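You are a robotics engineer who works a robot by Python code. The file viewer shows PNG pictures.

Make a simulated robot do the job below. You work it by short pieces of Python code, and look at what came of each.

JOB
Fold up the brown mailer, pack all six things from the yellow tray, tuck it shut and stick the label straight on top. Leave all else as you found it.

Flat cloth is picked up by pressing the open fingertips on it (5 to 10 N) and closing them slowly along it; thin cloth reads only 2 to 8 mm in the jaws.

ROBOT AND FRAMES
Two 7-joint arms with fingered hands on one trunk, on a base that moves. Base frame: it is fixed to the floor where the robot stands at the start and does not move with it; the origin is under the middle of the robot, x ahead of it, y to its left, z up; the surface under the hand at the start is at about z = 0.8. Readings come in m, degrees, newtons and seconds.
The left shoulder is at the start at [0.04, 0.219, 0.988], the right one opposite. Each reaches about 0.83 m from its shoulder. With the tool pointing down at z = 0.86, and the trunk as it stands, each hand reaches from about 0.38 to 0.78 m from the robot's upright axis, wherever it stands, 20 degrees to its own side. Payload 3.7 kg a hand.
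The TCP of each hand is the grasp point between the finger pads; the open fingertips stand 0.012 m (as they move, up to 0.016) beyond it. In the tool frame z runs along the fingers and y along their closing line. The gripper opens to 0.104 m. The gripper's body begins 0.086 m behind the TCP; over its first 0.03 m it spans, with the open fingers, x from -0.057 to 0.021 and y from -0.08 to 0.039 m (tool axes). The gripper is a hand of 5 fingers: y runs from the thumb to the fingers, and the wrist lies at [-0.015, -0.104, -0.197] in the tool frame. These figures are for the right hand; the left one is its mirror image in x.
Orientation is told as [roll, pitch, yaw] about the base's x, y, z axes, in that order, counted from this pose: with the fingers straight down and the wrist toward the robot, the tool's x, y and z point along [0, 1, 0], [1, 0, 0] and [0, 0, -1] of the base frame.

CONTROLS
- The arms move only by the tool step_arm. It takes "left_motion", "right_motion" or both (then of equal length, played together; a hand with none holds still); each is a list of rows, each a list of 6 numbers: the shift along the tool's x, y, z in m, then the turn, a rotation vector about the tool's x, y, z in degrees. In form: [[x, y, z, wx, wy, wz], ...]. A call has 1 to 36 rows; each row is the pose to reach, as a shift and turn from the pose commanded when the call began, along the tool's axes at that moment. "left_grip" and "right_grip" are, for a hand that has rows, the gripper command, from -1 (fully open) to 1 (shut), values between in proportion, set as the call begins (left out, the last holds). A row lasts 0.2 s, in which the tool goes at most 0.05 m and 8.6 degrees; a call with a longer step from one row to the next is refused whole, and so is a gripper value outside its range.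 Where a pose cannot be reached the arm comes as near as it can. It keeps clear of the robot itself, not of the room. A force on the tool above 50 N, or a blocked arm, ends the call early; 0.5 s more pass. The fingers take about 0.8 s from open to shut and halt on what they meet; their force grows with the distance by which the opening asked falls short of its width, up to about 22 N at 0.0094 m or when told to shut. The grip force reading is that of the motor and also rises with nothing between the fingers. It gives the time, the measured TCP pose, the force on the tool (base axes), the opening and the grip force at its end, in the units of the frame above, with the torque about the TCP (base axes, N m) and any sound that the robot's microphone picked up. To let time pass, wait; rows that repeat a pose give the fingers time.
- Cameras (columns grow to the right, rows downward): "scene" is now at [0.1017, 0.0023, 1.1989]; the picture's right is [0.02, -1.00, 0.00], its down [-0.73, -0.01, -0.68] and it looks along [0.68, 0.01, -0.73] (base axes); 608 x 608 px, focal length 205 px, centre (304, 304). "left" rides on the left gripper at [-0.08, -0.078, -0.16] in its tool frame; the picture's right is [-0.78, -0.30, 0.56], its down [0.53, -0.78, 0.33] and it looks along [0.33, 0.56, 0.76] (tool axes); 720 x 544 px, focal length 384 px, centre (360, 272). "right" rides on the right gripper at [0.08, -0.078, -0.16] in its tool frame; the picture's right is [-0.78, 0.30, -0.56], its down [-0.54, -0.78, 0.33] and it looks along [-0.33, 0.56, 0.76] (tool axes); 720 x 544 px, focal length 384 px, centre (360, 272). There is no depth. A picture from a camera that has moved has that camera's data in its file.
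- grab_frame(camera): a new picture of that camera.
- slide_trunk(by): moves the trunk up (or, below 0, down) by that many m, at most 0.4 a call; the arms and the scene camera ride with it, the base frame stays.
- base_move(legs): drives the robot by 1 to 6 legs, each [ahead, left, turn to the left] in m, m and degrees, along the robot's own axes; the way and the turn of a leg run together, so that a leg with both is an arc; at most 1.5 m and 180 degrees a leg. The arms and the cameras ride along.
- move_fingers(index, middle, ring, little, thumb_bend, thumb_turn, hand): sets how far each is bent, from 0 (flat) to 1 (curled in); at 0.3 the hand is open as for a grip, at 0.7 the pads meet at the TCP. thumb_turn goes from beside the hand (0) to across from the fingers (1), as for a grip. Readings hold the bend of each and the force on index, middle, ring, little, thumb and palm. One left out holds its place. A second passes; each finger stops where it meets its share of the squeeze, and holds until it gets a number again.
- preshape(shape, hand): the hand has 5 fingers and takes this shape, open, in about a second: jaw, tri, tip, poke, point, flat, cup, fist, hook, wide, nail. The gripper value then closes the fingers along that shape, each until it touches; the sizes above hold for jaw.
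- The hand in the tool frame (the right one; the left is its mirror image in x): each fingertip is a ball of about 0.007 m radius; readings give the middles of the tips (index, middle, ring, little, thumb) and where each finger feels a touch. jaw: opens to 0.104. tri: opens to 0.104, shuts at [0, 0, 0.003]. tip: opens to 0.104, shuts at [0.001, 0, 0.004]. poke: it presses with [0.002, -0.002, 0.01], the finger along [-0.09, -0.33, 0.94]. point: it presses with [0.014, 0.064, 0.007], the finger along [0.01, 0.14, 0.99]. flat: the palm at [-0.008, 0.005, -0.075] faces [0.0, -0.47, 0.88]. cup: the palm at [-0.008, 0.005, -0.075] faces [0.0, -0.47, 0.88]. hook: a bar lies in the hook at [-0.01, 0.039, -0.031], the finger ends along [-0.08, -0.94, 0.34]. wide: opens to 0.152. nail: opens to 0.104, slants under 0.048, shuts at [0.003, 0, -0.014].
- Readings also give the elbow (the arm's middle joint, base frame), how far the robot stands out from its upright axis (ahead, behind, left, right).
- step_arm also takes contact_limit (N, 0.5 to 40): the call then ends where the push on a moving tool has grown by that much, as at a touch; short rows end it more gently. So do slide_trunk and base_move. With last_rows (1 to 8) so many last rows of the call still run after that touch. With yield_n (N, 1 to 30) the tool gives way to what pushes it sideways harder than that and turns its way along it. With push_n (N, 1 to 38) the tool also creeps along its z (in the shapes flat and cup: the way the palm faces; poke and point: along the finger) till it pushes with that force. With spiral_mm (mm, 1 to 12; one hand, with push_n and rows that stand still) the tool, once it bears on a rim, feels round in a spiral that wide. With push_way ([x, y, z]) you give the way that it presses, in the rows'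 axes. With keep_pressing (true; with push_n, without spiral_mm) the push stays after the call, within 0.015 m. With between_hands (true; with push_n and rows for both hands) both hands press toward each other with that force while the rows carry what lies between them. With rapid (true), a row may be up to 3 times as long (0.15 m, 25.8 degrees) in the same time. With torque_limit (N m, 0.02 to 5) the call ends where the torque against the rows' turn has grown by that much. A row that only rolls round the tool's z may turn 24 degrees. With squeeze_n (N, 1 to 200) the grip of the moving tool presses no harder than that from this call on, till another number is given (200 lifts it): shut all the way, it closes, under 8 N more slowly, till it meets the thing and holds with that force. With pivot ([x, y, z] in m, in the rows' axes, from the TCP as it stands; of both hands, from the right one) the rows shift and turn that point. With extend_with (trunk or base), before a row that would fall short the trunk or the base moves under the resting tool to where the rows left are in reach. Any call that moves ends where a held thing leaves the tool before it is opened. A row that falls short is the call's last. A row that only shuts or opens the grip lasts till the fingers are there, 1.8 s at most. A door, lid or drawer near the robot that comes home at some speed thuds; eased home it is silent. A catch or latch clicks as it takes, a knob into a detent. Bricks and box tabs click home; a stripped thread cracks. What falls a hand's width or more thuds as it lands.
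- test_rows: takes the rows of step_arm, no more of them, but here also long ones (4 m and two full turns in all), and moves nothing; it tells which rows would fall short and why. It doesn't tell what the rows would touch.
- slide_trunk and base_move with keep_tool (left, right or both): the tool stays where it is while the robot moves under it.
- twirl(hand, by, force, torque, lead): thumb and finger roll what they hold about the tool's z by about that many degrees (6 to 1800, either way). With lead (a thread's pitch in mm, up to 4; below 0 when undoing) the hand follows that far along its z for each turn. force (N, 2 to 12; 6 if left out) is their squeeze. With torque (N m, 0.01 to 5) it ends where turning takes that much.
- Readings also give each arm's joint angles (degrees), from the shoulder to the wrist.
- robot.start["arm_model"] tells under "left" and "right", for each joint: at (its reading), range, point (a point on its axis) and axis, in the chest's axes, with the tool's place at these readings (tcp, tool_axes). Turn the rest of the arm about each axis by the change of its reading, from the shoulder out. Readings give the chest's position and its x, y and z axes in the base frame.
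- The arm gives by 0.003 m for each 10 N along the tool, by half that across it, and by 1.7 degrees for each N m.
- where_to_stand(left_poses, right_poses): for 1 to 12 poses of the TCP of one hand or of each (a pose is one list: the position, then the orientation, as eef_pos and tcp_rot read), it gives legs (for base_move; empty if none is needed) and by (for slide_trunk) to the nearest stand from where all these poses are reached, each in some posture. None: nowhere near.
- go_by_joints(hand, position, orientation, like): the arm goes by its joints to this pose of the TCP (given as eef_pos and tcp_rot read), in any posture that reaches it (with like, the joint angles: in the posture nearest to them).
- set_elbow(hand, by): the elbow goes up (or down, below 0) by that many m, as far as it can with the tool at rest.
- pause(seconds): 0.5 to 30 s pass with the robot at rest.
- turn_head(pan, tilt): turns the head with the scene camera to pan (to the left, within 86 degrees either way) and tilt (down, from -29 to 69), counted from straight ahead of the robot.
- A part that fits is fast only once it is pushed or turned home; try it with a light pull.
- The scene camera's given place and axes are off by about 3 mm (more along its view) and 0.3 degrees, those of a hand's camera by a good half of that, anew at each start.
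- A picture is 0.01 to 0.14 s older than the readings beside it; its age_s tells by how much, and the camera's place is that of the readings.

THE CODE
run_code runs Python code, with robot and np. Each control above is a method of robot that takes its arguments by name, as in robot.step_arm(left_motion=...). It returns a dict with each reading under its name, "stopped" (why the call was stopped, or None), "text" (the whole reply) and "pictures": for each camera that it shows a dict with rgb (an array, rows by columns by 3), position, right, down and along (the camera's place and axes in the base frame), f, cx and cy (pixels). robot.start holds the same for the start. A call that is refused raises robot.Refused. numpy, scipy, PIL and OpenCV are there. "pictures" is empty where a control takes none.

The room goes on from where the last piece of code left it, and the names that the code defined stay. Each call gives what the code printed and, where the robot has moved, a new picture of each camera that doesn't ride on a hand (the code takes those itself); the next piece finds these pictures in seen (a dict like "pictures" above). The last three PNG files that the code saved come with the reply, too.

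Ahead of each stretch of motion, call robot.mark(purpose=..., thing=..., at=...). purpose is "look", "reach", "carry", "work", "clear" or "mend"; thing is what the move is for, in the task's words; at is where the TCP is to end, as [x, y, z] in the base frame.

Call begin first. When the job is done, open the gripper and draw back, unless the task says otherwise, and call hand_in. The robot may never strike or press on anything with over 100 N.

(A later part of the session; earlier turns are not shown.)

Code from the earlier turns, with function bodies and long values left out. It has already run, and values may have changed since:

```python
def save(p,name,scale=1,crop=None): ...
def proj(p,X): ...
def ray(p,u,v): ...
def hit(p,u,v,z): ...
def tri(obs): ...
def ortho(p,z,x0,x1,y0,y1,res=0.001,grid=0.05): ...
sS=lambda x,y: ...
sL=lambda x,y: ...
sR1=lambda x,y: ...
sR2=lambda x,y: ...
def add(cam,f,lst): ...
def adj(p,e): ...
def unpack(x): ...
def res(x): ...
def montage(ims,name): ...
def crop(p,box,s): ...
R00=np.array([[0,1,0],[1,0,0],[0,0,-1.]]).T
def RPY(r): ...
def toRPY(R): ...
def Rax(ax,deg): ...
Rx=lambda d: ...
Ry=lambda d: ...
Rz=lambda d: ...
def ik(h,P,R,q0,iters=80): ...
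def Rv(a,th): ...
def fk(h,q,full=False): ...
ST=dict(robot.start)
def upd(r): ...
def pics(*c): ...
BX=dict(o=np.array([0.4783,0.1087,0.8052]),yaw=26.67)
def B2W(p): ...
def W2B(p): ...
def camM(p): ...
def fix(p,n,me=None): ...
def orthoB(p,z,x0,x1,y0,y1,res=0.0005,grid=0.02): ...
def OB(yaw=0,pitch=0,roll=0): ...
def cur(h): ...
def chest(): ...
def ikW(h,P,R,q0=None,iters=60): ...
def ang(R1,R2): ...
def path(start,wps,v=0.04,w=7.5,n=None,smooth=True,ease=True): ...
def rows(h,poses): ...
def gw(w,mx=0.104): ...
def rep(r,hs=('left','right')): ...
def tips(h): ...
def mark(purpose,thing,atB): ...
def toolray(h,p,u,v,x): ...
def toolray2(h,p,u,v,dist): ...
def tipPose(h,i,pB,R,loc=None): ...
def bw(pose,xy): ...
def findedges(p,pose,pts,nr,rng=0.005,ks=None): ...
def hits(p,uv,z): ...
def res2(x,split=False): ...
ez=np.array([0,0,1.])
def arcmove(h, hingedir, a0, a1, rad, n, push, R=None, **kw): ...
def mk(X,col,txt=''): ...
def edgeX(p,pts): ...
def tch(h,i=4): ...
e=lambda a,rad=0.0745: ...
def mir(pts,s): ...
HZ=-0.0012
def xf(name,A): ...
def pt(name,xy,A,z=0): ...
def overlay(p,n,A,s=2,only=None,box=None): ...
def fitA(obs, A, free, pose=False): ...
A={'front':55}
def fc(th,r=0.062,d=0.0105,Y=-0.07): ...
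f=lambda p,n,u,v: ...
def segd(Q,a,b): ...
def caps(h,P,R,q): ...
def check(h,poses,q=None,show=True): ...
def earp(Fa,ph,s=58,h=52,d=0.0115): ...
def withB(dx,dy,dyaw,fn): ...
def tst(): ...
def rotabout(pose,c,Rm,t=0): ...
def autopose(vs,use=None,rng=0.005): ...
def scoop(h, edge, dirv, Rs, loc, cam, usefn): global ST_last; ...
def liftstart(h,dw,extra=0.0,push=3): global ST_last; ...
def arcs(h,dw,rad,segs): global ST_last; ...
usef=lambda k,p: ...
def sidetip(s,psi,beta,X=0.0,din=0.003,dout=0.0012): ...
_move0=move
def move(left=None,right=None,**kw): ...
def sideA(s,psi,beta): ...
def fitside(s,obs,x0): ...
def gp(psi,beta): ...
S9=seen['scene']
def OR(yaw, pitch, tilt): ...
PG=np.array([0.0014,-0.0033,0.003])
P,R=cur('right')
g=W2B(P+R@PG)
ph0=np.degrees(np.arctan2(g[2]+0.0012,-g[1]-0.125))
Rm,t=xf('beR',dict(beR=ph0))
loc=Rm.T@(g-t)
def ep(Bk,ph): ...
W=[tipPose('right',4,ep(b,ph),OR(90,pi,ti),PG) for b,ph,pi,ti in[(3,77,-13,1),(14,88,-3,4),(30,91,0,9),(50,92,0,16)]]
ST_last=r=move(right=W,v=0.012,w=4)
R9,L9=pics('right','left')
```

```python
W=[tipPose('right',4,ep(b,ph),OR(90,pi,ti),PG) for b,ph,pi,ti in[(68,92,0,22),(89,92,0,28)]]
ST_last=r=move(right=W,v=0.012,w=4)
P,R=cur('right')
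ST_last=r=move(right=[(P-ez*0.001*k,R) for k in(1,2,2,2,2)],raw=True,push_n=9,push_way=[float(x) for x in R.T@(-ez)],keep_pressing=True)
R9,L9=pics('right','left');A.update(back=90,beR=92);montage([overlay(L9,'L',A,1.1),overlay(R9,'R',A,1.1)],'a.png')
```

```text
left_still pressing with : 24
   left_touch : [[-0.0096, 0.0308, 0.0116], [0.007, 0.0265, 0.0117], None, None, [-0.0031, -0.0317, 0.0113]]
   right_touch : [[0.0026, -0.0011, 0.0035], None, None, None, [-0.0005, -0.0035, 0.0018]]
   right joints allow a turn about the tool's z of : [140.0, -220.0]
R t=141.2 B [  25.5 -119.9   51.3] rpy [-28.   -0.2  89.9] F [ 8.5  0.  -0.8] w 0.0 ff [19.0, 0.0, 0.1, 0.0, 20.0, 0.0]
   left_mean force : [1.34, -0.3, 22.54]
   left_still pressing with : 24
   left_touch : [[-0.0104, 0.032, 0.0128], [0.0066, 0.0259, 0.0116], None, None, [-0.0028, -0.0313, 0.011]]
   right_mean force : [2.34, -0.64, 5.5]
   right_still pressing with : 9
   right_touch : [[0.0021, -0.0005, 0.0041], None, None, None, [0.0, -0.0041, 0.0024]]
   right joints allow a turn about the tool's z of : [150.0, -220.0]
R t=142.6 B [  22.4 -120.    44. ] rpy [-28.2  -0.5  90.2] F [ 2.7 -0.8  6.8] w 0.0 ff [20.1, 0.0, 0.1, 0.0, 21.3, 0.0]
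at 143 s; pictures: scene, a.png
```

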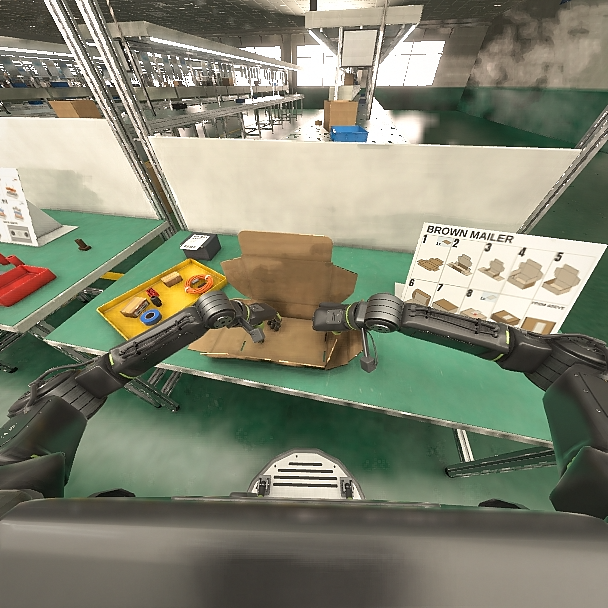

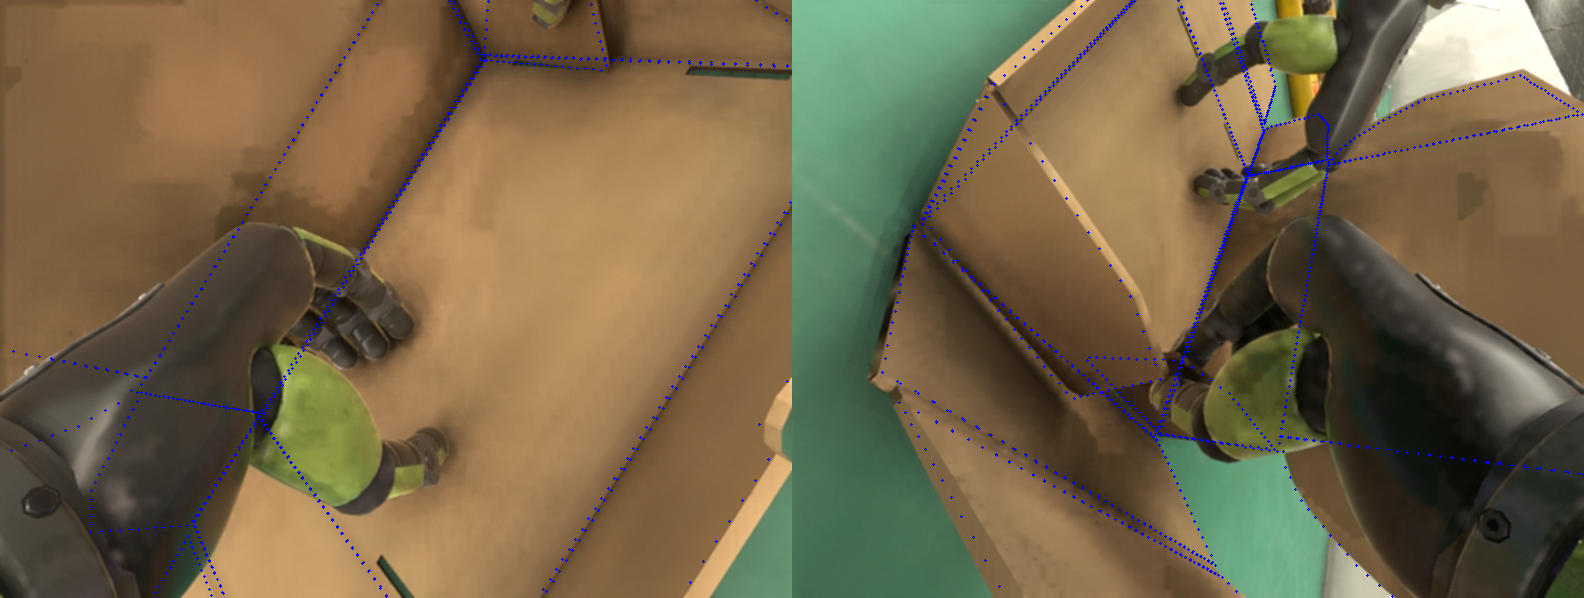

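```python
P,R=cur('right')
mark('work','back wall: hold it upright',W2B(P))
r=move(right=[(P,R)]*3,raw=True,push_n=17,push_way=[float(x) for x in R.T@(-ez)],keep_pressing=True)
IL=[-0.006,0.029,0.006];print(ST['left_fingertips'])
Rl=OB(-5,-25)
def lep(ph,s=66,h=43): return pt('beL',(85+h,125+s),dict(back=90,beL=ph),-0.0012-0.0085)
P,R=cur('left')
W=[(P+ez*0.025,R),tipPose('left',0,[0.035,0.13,0.085],OB(-18,-12),IL),tipPose('left',0,[0.062,0.197,0.082],Rl,IL),tipPose('left',0,[0.099,0.199,0.073],Rl,IL),tipPose('left',0,[0.101,0.193,0.046],Rl,IL)]
W2=[tipPose('left',0,lep(ph),OB(yw,-25+pp),IL) for ph,yw,pp in[(0,-5,0),(25,-5,0),(50,-8,3),(75,-12,6),(100,-16,10),(118,-20,13),(131,-22,15)]]
print([np.round(lep(p)*1000) for p in(0,50,100,131)])
check('left',W+W2);move(left=W+W2,v=0.03,test=True)
mark('reach','left back ear',W2B(W[-1][0]))
r=move(left=W,v=0.028)
R9,L9=pics('right','left');montage([overlay(L9,'L',A,1.1),overlay(R9,'R',A,1.1)],'a.png')
```

```text
left_mean force : [1.79, -0.19, 22.74]
   left_still pressing with : 24
   left_touch : [[-0.0097, 0.0319, 0.0127], [0.0068, 0.0268, 0.0115], None, None, [-0.0033, -0.0305, 0.0112]]
   right_mean force : [1.98, -1.66, 12.74]
   right_still pressing with : 17
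   right_touch : [[0.0022, -0.0003, 0.0036], None, None, None, [-0.0015, -0.0041, 0.0025]]
   right joints allow a turn about the tool's z of : [150.0, -220.0]
R t=143.4 B [  21.5 -120.1   44.4] rpy [-28.5  -0.6  90.1] F [ 1.2 -3.4 17.1] w 0.0 ff [20.8, 0.0, 0.0, 0.0, 23.9, 0.0]
[[-0.0061, 0.0299, 0.0035], [0.0105, 0.0282, 0.0041], [0.0272, 0.03, -0.0003], [0.0436, 0.0327, -0.0123], [0.0011, -0.0279, 0.0029]]
[array([ 94., 191.,  42.]), array([ 40., 174.,  42.]), array([ 19., 122.,  42.]), array([30., 88., 42.])]
left {'easel': (np.float64(0.406), 'palm'), 'table': (np.float64(0.09), 'wrist')} [ 36.  54. -47. 120.  43. -57.  27.]
16 rows: every row is in reach
left fingertips at the last pose, as now bent (base frame): [[0.368, 0.229, 0.831], [0.367, 0.246, 0.831], [0.369, 0.262, 0.835], [0.37, 0.277, 0.847], [0.311, 0.238, 0.825]]
   left_touch : [[-0.0099, 0.0438, -0.008], None, None, None, None]
   right_still pressing with : 17
   right_touch : [[0.0022, -0.0006, 0.0037], None, None, None, [-0.0006, -0.0041, 0.0021]]
   left joints allow a turn about the tool's z of : [20.0, -160.0]
L t=146.6 B [ 68.5 203.2  24.4] rpy [  0.5 -23.3  -5.3] F [-2.5 -0.4  0.8] w 0.0447 ff [1.0, 0.0, 0.0, 0.1, 0.0, 0.0]
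at 147 s; pictures: scene, a.png
```

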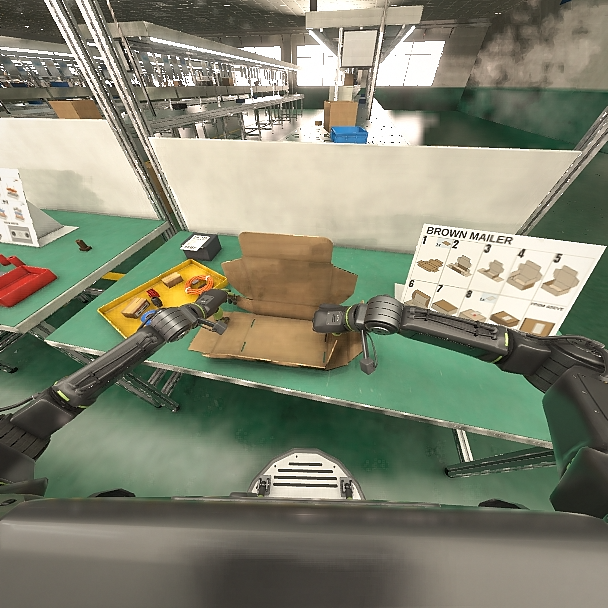

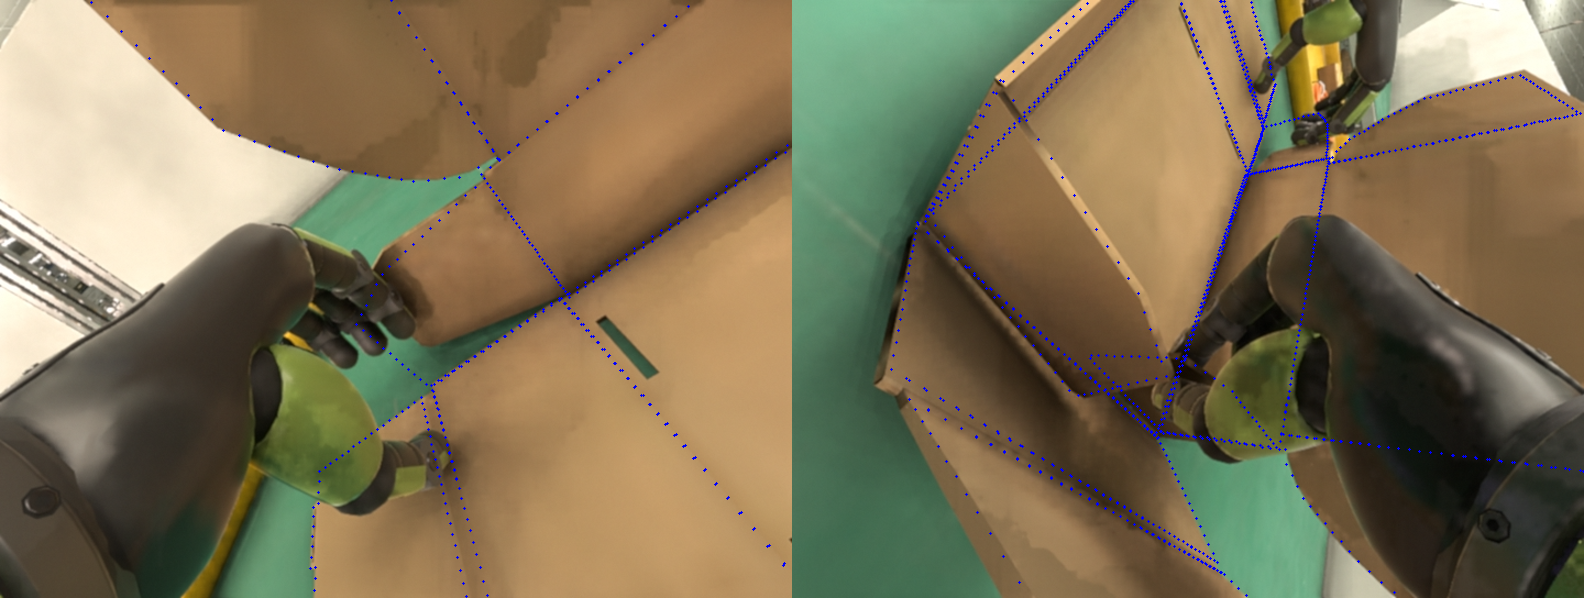

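```python
IL=[-0.0062,0.029,0.0035]
W=[tipPose('left',0,[0.085,0.2,0.06],Rl,IL),tipPose('left',0,[0.093,0.2,0.077],Rl,IL),tipPose('left',0,[0.108,0.198,0.07],Rl,IL),tipPose('left',0,[0.107,0.193,0.046],Rl,IL)]
mark('mend','left back ear',W2B(W[-1][0]))
r=move(left=W,v=0.016);print(np.round(tips('left')*1000,1))
R9,L9=pics('right','left');montage([overlay(L9,'L',A,1.1),overlay(R9,'R',A,1.1)],'a.png')
```

```text
right_still pressing with : 17
   right_touch : [[0.0018, -0.0004, 0.0048], None, None, None, [-0.0007, -0.0043, 0.0022]]
   left joints allow a turn about the tool's z of : [20.0, -230.0]
L t=148.4 B [ 81.3 202.9  36.2] rpy [  0.  -25.2  -5. ] F [ 0.5  1.2 -0.2] w 0.0447 ff [0.0, 0.1, 0.0, 0.0, 0.1, 0.1]
[[109.2 194.3  45.8]
 [110.7 211.   45.3]
 [111.  229.   48.6]
 [109.4 244.2  61.3]
 [ 55.9 205.2  20.7]]
at 148 s; pictures: scene, a.png
```

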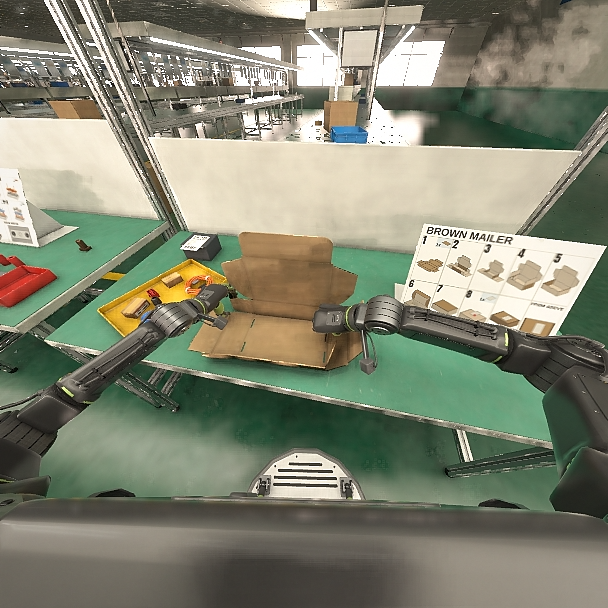

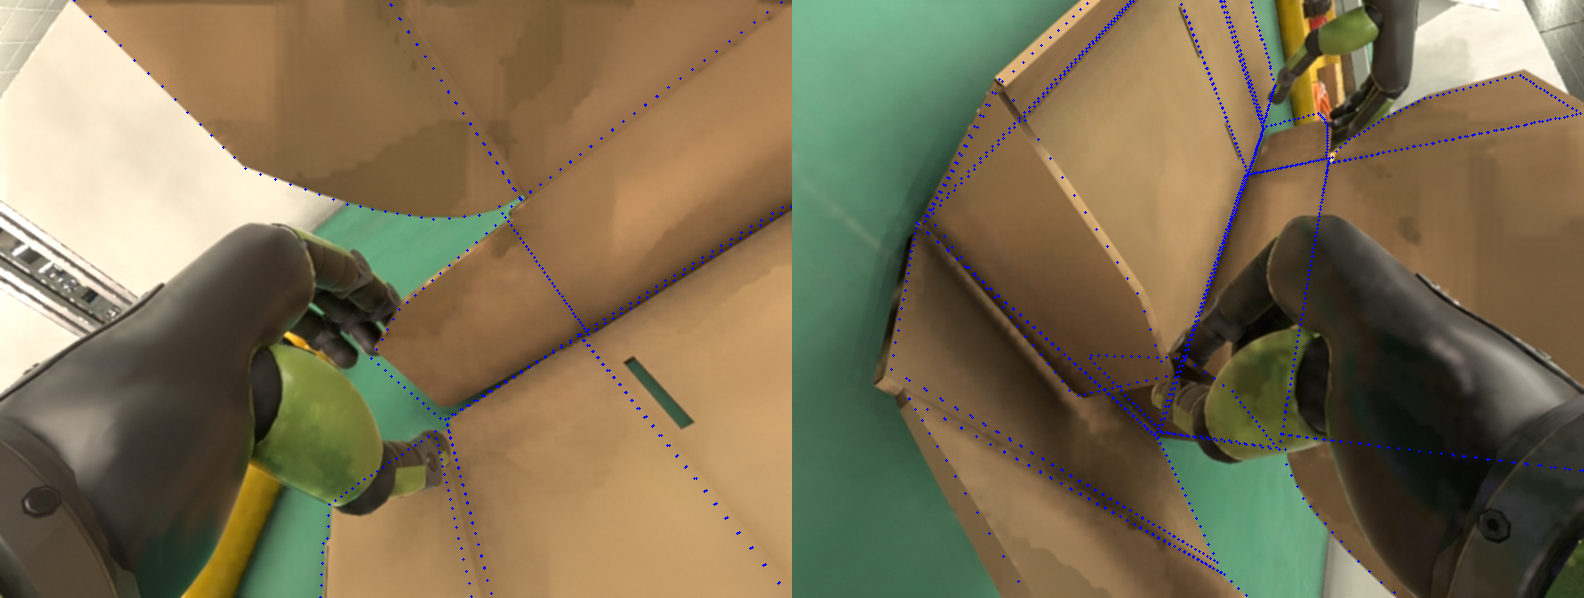

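```python
W2=[tipPose('left',0,lep(ph,64),OB(yw,-25+pp),IL) for ph,yw,pp in[(0,-5,0),(25,-5,0),(50,-8,3),(75,-12,6),(100,-16,10),(118,-20,13),(131,-22,15)]]
mark('work','left back ear: fold in',W2B(W2[-1][0]))
ST_last=r=move(left=W2,v=0.016);print(np.round(tips('left')*1000,1));rep({},['right'])
R9,L9=pics('right','left');A['beL']=130;montage([overlay(L9,'L',A,1.1),overlay(R9,'R',A,1.1)],'a.png')
```

```text
left_touch : [None, [0.0109, 0.0547, -0.0194], None, None, None]
   right_still pressing with : 17
   right_touch : [[0.0018, -0.001, 0.0038], None, None, None, [-0.0018, -0.0045, 0.0017]]
   left joints allow a turn about the tool's z of : [200.0, -70.0]
L t=151.0 B [  7.5 104.1  40.3] rpy [ -0.1  -9.7 -21.8] F [-0.3  1.7 -0.3] w 0.0443 ff [0.1, 1.0, 0.0, 0.0, 0.1, 0.0]
[[ 32.7  87.4  41.6]
 [ 38.7 103.5  41.2]
 [ 45.7 119.6  44.9]
 [ 51.7 133.4  57.9]
 [-19.1 114.9  32.2]]
R t=151.0 B [  20.9 -118.1   41.7] rpy [-28.3  -0.6  90.2] F [-0.6 -1.8 16.5] w 0.0 ff [22.1, 0.1, 0.0, 0.0, 23.9, 0.0]
at 151 s; pictures: scene, a.png
```

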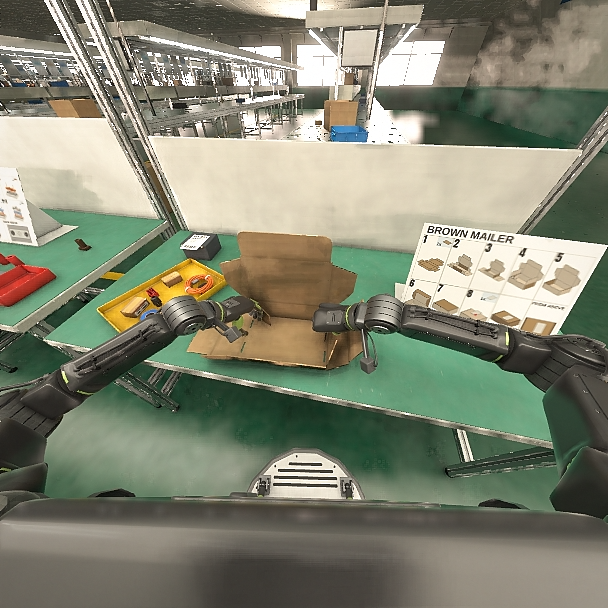

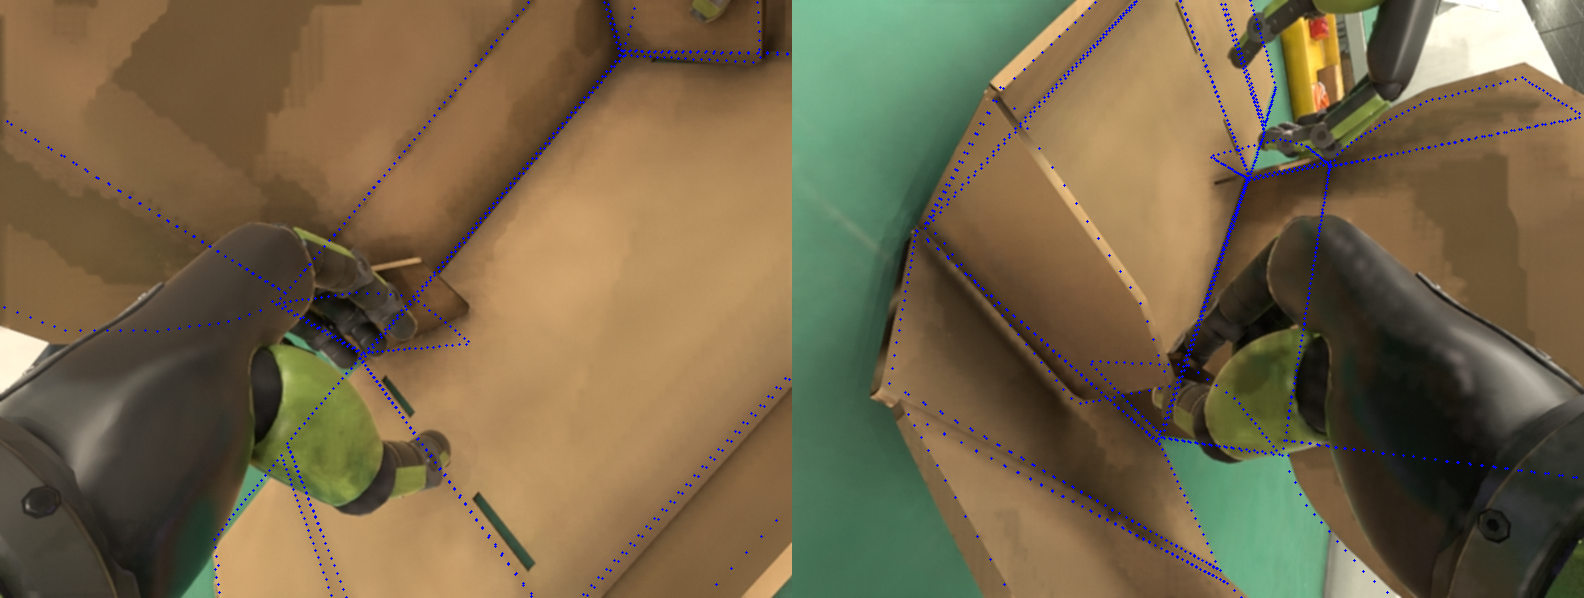

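```python
W=[tipPose('left',0,[0.016,0.12,0.045],OB(-14,-12),IL),tipPose('left',0,[0.012,0.158,0.056],OB(-8,-10),IL),(B2W([-0.03,0.155,0.083]),OB(-3,-5)),(B2W([-0.05,0.135,0.09]),OB(0,-3))]
mark('reach','left back ear: hold the walls up',W2B(W[-1][0]))
r=move(left=W,v=0.02)
r=upd(robot.preshape(shape='wide',hand='left'));print(ST['left_fingertips'],ST['left_bend'],ST['left_width']);print(np.round(tips('left')*1000,1))
R9,L9=pics('right','left');A['beL']=75;montage([overlay(L9,'L',A,1.1),overlay(R9,'R',A,1.1)],'a.png');save(L9,'b.png',2)
```

```text
right_still pressing with : 17
   right_touch : [[0.0025, -0.0012, 0.004], None, None, None, [-0.0024, -0.0043, 0.0019]]
   left joints allow a turn about the tool's z of : [230.0, -100.0]
L t=152.9 B [-50.6 135.1  90.8] rpy [ 0.  -3.4  0.2] F [-0.4 -1.1 -0.2] w 0.0444 ff [0.0, 0.1, 0.0, 0.0, 0.0, 0.1]
[[-0.0063, 0.0808, -0.0131], [0.0111, 0.0811, -0.0117], [0.0274, 0.0799, -0.0136], [0.046, 0.0762, -0.0358], [0.0004, -0.0822, -0.0135]] [0.15, 0.17, 0.16, 0.02, 0.0, 1.0] 0.148
[[  31.3  129.8  107.5]
 [  31.6  147.1  106.1]
 [  30.3  163.5  107.9]
 [  25.3  182.1  129.8]
 [-131.5  136.1   98.5]]
at 154 s; pictures: scene, a.png, b.png
```

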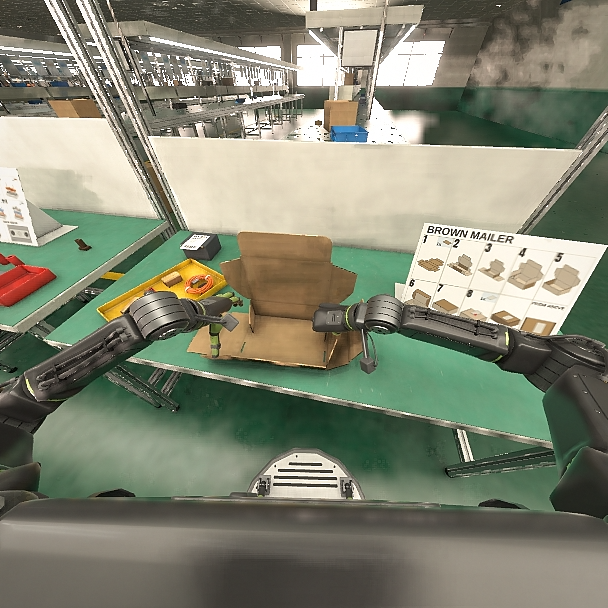

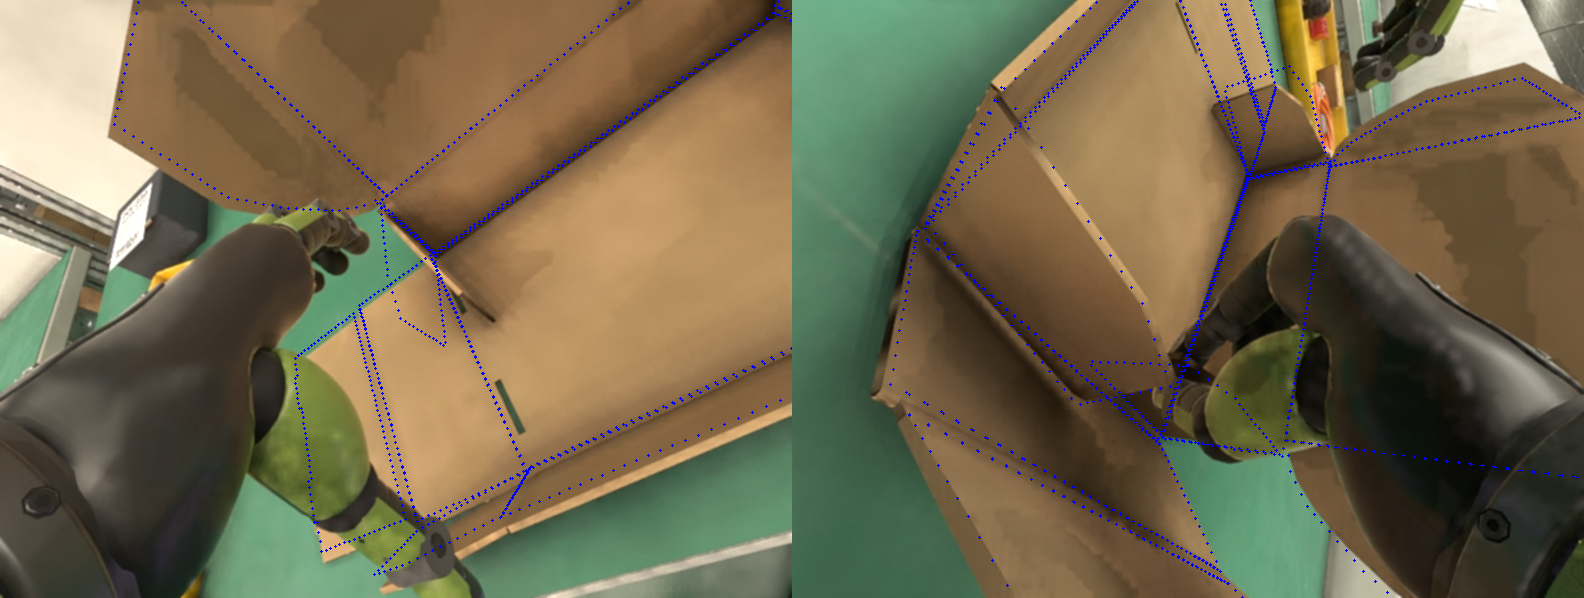

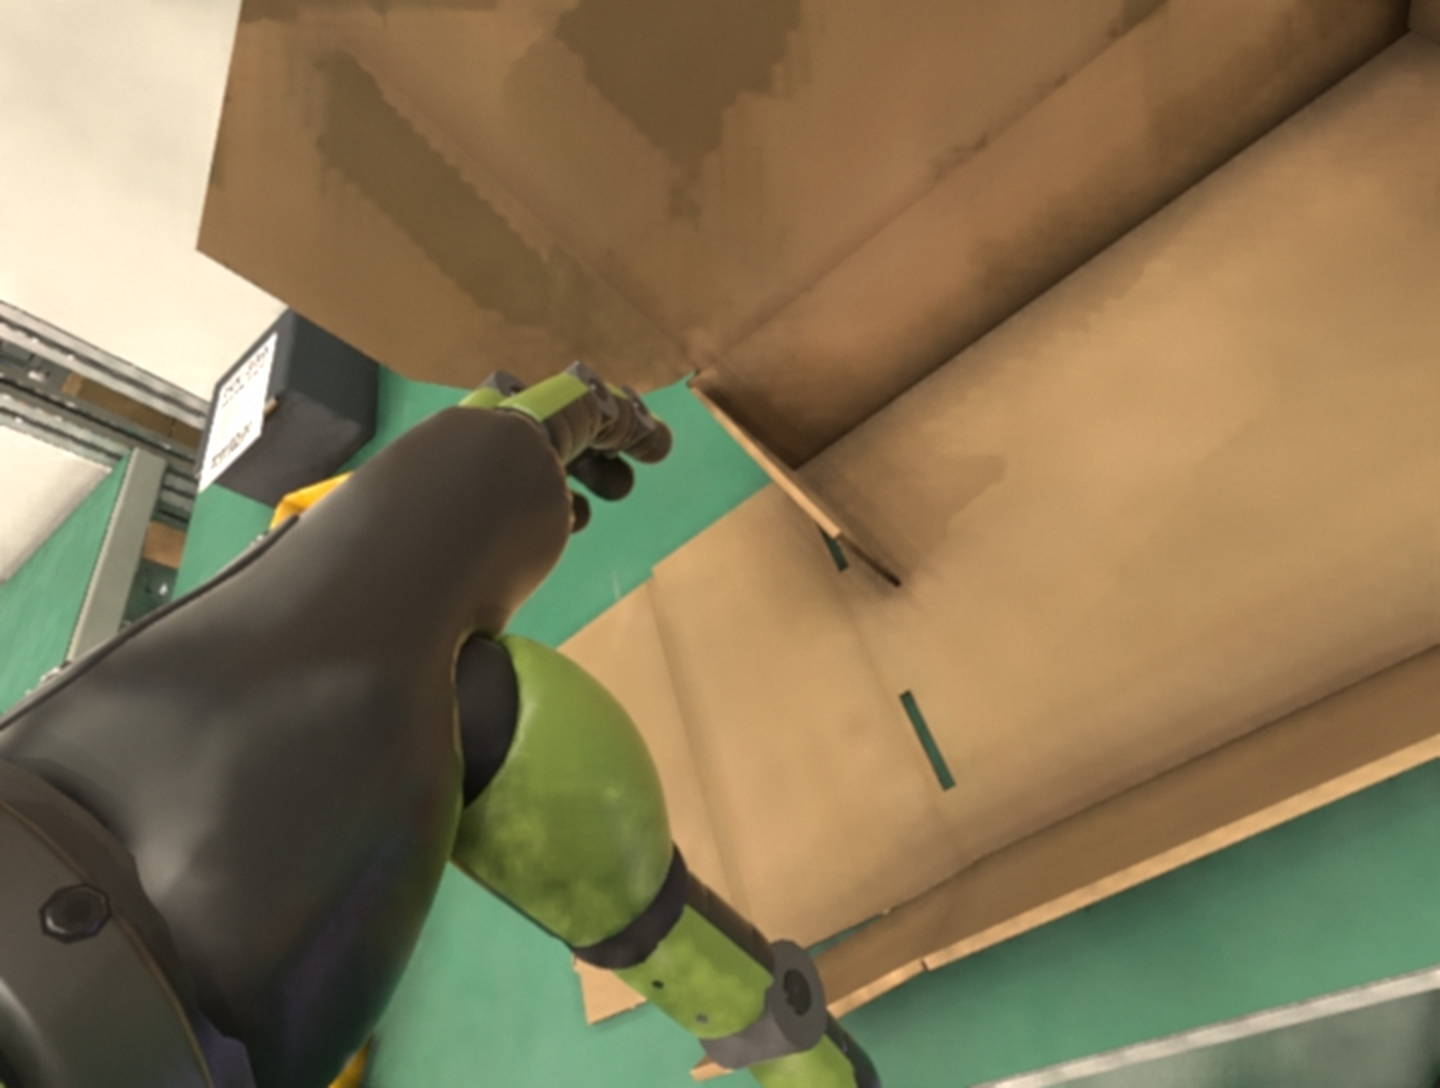

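```python
import inspect
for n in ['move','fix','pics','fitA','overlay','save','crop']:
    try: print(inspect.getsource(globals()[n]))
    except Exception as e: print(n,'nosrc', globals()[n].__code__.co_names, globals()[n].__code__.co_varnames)
x=pics('left','right','scene')
print(type(x), len(x))
```

```text
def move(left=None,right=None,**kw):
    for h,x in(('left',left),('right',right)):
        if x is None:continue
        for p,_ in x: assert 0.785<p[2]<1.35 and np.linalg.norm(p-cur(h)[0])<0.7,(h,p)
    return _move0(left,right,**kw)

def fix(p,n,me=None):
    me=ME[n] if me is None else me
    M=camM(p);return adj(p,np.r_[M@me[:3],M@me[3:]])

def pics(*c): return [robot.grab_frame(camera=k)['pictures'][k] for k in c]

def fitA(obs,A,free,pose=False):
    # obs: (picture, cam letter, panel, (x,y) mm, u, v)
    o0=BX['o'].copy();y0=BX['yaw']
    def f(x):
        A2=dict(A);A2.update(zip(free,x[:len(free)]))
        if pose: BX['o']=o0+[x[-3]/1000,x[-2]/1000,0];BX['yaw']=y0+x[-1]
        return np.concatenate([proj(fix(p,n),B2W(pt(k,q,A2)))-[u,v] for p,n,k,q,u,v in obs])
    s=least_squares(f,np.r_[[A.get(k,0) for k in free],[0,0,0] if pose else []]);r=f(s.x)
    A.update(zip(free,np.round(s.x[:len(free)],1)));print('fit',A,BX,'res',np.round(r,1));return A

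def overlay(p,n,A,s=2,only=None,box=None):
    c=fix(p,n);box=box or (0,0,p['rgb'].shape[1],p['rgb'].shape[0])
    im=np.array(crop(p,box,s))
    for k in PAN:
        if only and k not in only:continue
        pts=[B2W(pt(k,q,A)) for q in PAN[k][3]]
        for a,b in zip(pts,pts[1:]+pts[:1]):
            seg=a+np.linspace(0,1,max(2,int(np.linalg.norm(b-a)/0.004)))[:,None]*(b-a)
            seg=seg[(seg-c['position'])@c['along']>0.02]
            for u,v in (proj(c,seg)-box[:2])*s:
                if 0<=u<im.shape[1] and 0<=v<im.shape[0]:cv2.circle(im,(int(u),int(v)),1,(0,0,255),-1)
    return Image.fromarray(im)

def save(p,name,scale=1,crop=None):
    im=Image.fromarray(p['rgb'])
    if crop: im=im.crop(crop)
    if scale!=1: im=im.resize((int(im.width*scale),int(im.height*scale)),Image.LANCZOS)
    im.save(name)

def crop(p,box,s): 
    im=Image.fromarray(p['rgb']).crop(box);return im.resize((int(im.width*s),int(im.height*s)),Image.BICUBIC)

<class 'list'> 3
at 154 s; pictures: none, as the robot has not moved
```

```python
La,Ra,Sa=x
save(La,'a.png',1.5);save(Ra,'b.png',1.5);save(Sa,'c.png',1.7)
```

```text
at 154 s; pictures: a.png, b.png, c.png
```

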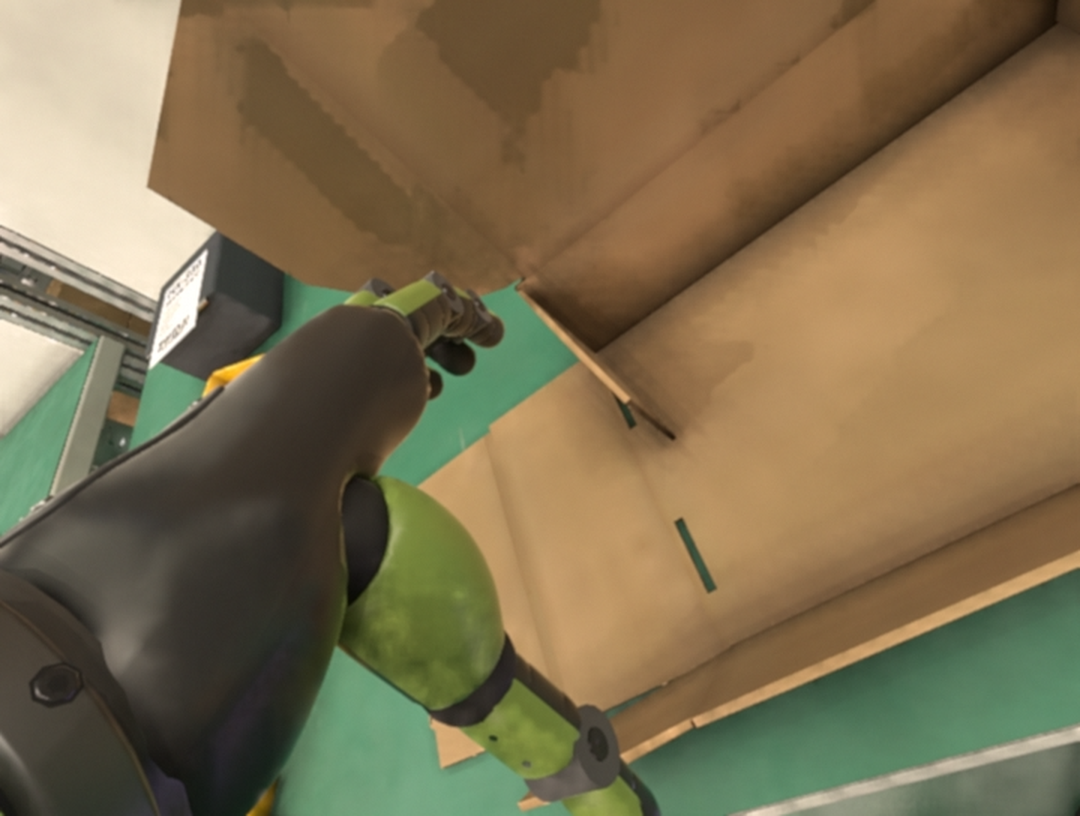

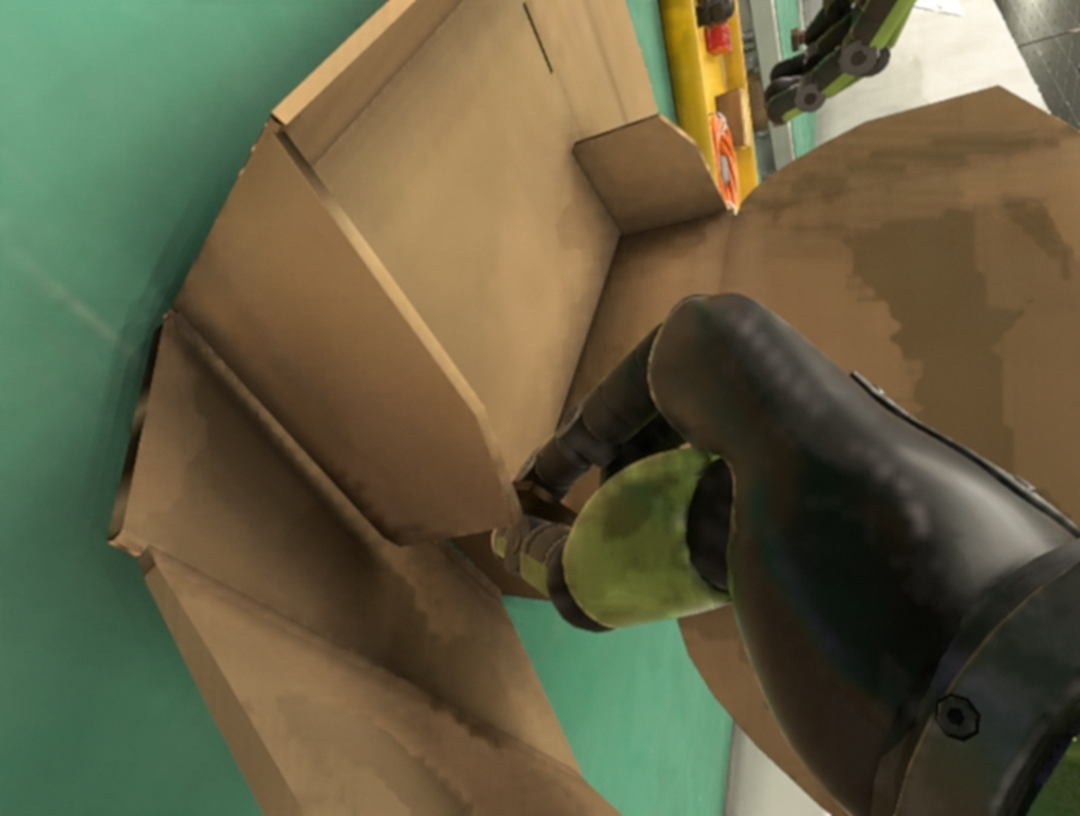

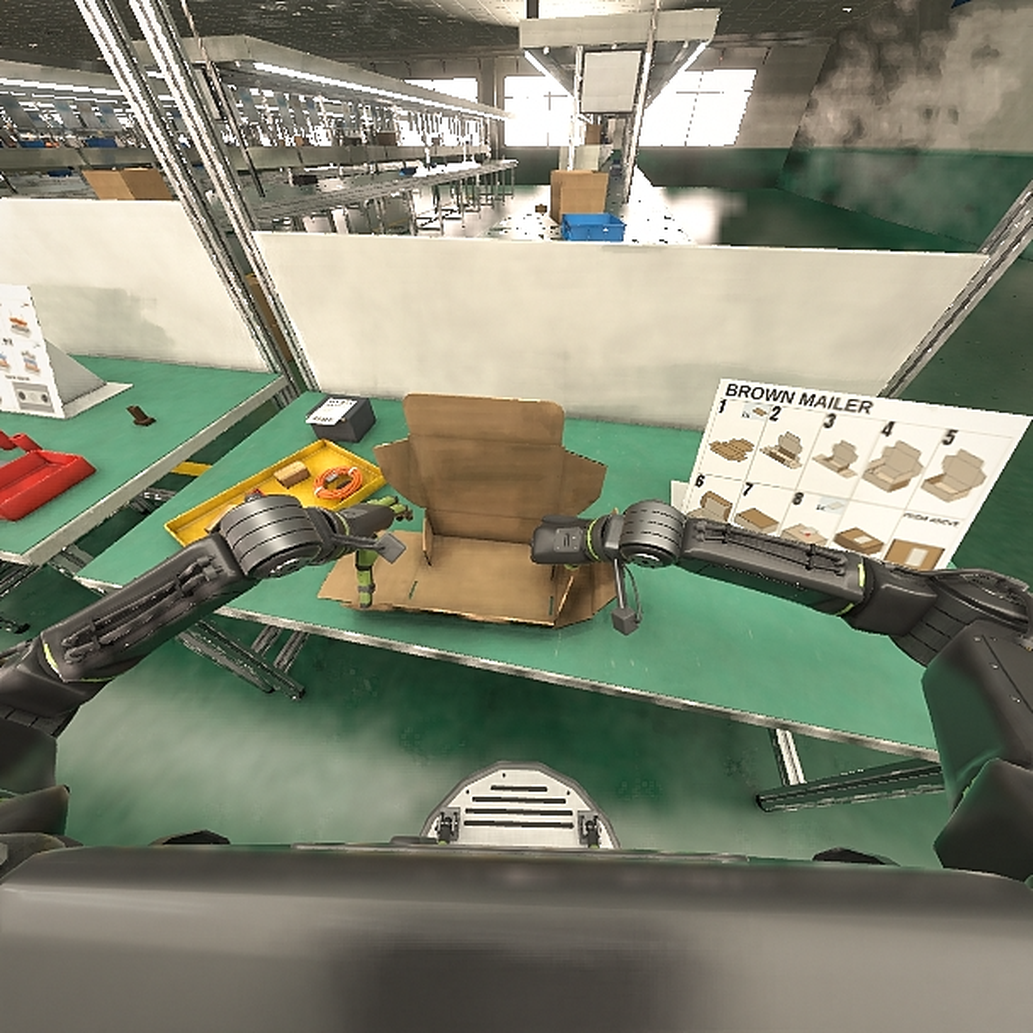

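```python
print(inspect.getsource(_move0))
print(HZ)
A['beL']=103
overlay(La,'L',A,2).save('a.png'); overlay(Ra,'R',A,2).save('b.png')
crop(La,(320,160,520,420),5).save('c.png')
print({k:v for k,v in ST.items() if 'text' not in k})
```

```text
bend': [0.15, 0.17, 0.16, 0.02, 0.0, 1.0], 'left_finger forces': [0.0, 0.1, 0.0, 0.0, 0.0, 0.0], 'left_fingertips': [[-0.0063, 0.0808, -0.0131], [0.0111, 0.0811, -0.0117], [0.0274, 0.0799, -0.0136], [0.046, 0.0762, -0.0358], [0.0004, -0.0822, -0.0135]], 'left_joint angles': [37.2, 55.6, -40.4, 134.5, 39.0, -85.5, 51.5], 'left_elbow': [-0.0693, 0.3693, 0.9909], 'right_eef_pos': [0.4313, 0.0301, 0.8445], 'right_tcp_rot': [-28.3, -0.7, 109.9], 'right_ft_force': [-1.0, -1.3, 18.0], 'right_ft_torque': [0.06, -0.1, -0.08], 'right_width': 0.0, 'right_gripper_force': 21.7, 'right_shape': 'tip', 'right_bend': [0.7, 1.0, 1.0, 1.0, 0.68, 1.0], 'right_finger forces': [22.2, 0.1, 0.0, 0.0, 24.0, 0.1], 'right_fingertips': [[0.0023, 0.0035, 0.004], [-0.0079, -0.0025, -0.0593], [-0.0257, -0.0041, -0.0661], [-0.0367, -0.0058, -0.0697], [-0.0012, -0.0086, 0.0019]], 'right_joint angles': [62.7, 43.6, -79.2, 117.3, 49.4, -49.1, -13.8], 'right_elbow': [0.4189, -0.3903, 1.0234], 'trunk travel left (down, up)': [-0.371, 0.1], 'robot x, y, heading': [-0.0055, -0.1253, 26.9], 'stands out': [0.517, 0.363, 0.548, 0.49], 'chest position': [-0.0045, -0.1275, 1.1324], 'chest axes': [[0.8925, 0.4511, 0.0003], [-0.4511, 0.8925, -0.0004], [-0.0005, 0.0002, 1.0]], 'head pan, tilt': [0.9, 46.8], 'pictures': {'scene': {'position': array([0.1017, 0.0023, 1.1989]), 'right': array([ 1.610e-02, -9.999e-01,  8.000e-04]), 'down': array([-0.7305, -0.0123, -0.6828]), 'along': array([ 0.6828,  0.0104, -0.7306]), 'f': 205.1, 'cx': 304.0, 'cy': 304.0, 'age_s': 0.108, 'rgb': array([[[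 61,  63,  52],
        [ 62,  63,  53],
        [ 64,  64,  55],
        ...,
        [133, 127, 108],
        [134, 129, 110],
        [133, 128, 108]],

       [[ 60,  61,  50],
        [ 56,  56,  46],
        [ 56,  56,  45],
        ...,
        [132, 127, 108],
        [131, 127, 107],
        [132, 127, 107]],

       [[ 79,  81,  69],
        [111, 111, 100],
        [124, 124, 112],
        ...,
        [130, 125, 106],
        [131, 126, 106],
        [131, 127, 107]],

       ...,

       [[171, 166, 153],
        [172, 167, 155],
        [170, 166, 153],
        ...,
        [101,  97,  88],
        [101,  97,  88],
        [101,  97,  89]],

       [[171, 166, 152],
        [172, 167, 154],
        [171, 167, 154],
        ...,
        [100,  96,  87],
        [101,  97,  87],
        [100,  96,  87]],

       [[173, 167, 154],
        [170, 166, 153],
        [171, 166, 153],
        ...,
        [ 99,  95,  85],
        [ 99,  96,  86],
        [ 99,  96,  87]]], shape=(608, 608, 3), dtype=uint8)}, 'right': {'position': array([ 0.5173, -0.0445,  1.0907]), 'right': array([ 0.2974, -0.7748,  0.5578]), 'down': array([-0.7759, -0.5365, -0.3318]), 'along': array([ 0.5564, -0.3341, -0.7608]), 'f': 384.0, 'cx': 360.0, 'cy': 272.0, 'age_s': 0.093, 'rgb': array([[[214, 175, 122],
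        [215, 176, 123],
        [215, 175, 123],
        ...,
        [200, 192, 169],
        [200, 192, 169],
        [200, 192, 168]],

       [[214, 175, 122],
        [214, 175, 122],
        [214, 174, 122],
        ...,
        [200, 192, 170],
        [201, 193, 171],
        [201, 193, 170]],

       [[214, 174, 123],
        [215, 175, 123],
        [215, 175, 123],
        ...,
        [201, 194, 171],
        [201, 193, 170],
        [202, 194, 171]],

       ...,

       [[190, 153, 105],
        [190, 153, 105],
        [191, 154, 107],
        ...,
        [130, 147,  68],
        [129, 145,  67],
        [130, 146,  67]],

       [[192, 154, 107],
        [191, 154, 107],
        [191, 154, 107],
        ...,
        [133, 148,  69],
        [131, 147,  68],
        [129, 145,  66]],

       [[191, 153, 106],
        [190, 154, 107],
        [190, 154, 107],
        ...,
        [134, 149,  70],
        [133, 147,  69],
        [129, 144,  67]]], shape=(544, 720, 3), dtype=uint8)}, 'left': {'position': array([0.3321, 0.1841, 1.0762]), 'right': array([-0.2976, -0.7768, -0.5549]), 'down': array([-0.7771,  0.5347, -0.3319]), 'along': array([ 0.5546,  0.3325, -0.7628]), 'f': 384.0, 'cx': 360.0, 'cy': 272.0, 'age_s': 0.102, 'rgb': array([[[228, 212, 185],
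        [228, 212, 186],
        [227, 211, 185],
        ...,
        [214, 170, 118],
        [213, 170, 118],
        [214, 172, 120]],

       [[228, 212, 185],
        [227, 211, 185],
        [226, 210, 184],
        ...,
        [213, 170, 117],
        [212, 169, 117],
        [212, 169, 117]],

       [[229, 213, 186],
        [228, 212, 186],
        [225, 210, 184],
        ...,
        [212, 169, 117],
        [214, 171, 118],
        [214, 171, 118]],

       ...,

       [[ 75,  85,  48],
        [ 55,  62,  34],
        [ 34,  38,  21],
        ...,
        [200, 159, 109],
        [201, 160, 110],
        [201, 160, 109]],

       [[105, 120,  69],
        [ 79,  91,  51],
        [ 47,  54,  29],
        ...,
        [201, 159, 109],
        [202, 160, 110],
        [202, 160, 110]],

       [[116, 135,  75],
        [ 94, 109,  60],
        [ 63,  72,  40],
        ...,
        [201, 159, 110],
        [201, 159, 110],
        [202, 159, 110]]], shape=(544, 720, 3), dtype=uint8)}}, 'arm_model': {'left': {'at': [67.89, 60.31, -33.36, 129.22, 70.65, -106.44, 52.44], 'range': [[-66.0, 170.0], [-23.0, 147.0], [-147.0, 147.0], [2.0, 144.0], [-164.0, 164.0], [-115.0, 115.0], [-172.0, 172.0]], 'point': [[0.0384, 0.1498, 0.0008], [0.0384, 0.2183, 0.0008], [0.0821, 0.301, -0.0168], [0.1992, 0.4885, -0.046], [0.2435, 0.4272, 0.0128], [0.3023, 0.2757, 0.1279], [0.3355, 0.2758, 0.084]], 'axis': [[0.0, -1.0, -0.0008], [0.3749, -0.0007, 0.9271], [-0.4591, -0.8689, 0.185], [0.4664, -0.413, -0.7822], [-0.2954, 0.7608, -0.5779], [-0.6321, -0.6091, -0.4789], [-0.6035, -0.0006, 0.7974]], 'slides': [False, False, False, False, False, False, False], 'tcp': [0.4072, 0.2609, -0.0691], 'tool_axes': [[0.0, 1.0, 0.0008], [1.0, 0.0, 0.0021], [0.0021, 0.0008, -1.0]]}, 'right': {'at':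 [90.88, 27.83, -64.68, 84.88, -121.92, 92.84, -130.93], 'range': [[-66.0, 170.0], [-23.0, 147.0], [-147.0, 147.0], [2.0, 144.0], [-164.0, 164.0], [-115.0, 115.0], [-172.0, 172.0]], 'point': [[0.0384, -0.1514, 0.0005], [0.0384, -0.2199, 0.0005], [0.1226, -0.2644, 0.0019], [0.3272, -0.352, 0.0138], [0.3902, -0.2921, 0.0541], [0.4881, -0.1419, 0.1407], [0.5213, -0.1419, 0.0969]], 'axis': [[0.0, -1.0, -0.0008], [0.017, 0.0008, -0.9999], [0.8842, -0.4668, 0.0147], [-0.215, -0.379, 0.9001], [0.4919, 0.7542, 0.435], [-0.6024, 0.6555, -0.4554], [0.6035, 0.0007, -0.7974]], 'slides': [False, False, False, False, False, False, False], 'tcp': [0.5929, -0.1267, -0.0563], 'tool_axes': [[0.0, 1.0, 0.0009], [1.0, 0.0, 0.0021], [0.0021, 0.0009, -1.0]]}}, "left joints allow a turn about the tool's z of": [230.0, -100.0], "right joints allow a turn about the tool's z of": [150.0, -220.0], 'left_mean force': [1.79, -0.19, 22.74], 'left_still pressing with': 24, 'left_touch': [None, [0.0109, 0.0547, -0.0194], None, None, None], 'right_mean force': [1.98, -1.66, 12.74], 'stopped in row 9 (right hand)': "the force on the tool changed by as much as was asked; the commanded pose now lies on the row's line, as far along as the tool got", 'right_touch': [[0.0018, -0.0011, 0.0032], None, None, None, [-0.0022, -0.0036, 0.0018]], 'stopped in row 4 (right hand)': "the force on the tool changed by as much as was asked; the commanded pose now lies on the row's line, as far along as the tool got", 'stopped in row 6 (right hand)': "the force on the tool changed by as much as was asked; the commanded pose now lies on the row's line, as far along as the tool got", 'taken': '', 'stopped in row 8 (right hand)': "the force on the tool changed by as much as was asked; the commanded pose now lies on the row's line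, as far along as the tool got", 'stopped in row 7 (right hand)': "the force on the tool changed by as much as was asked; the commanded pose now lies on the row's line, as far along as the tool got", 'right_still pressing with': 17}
at 154 s; pictures: a.png, b.png, c.png
```

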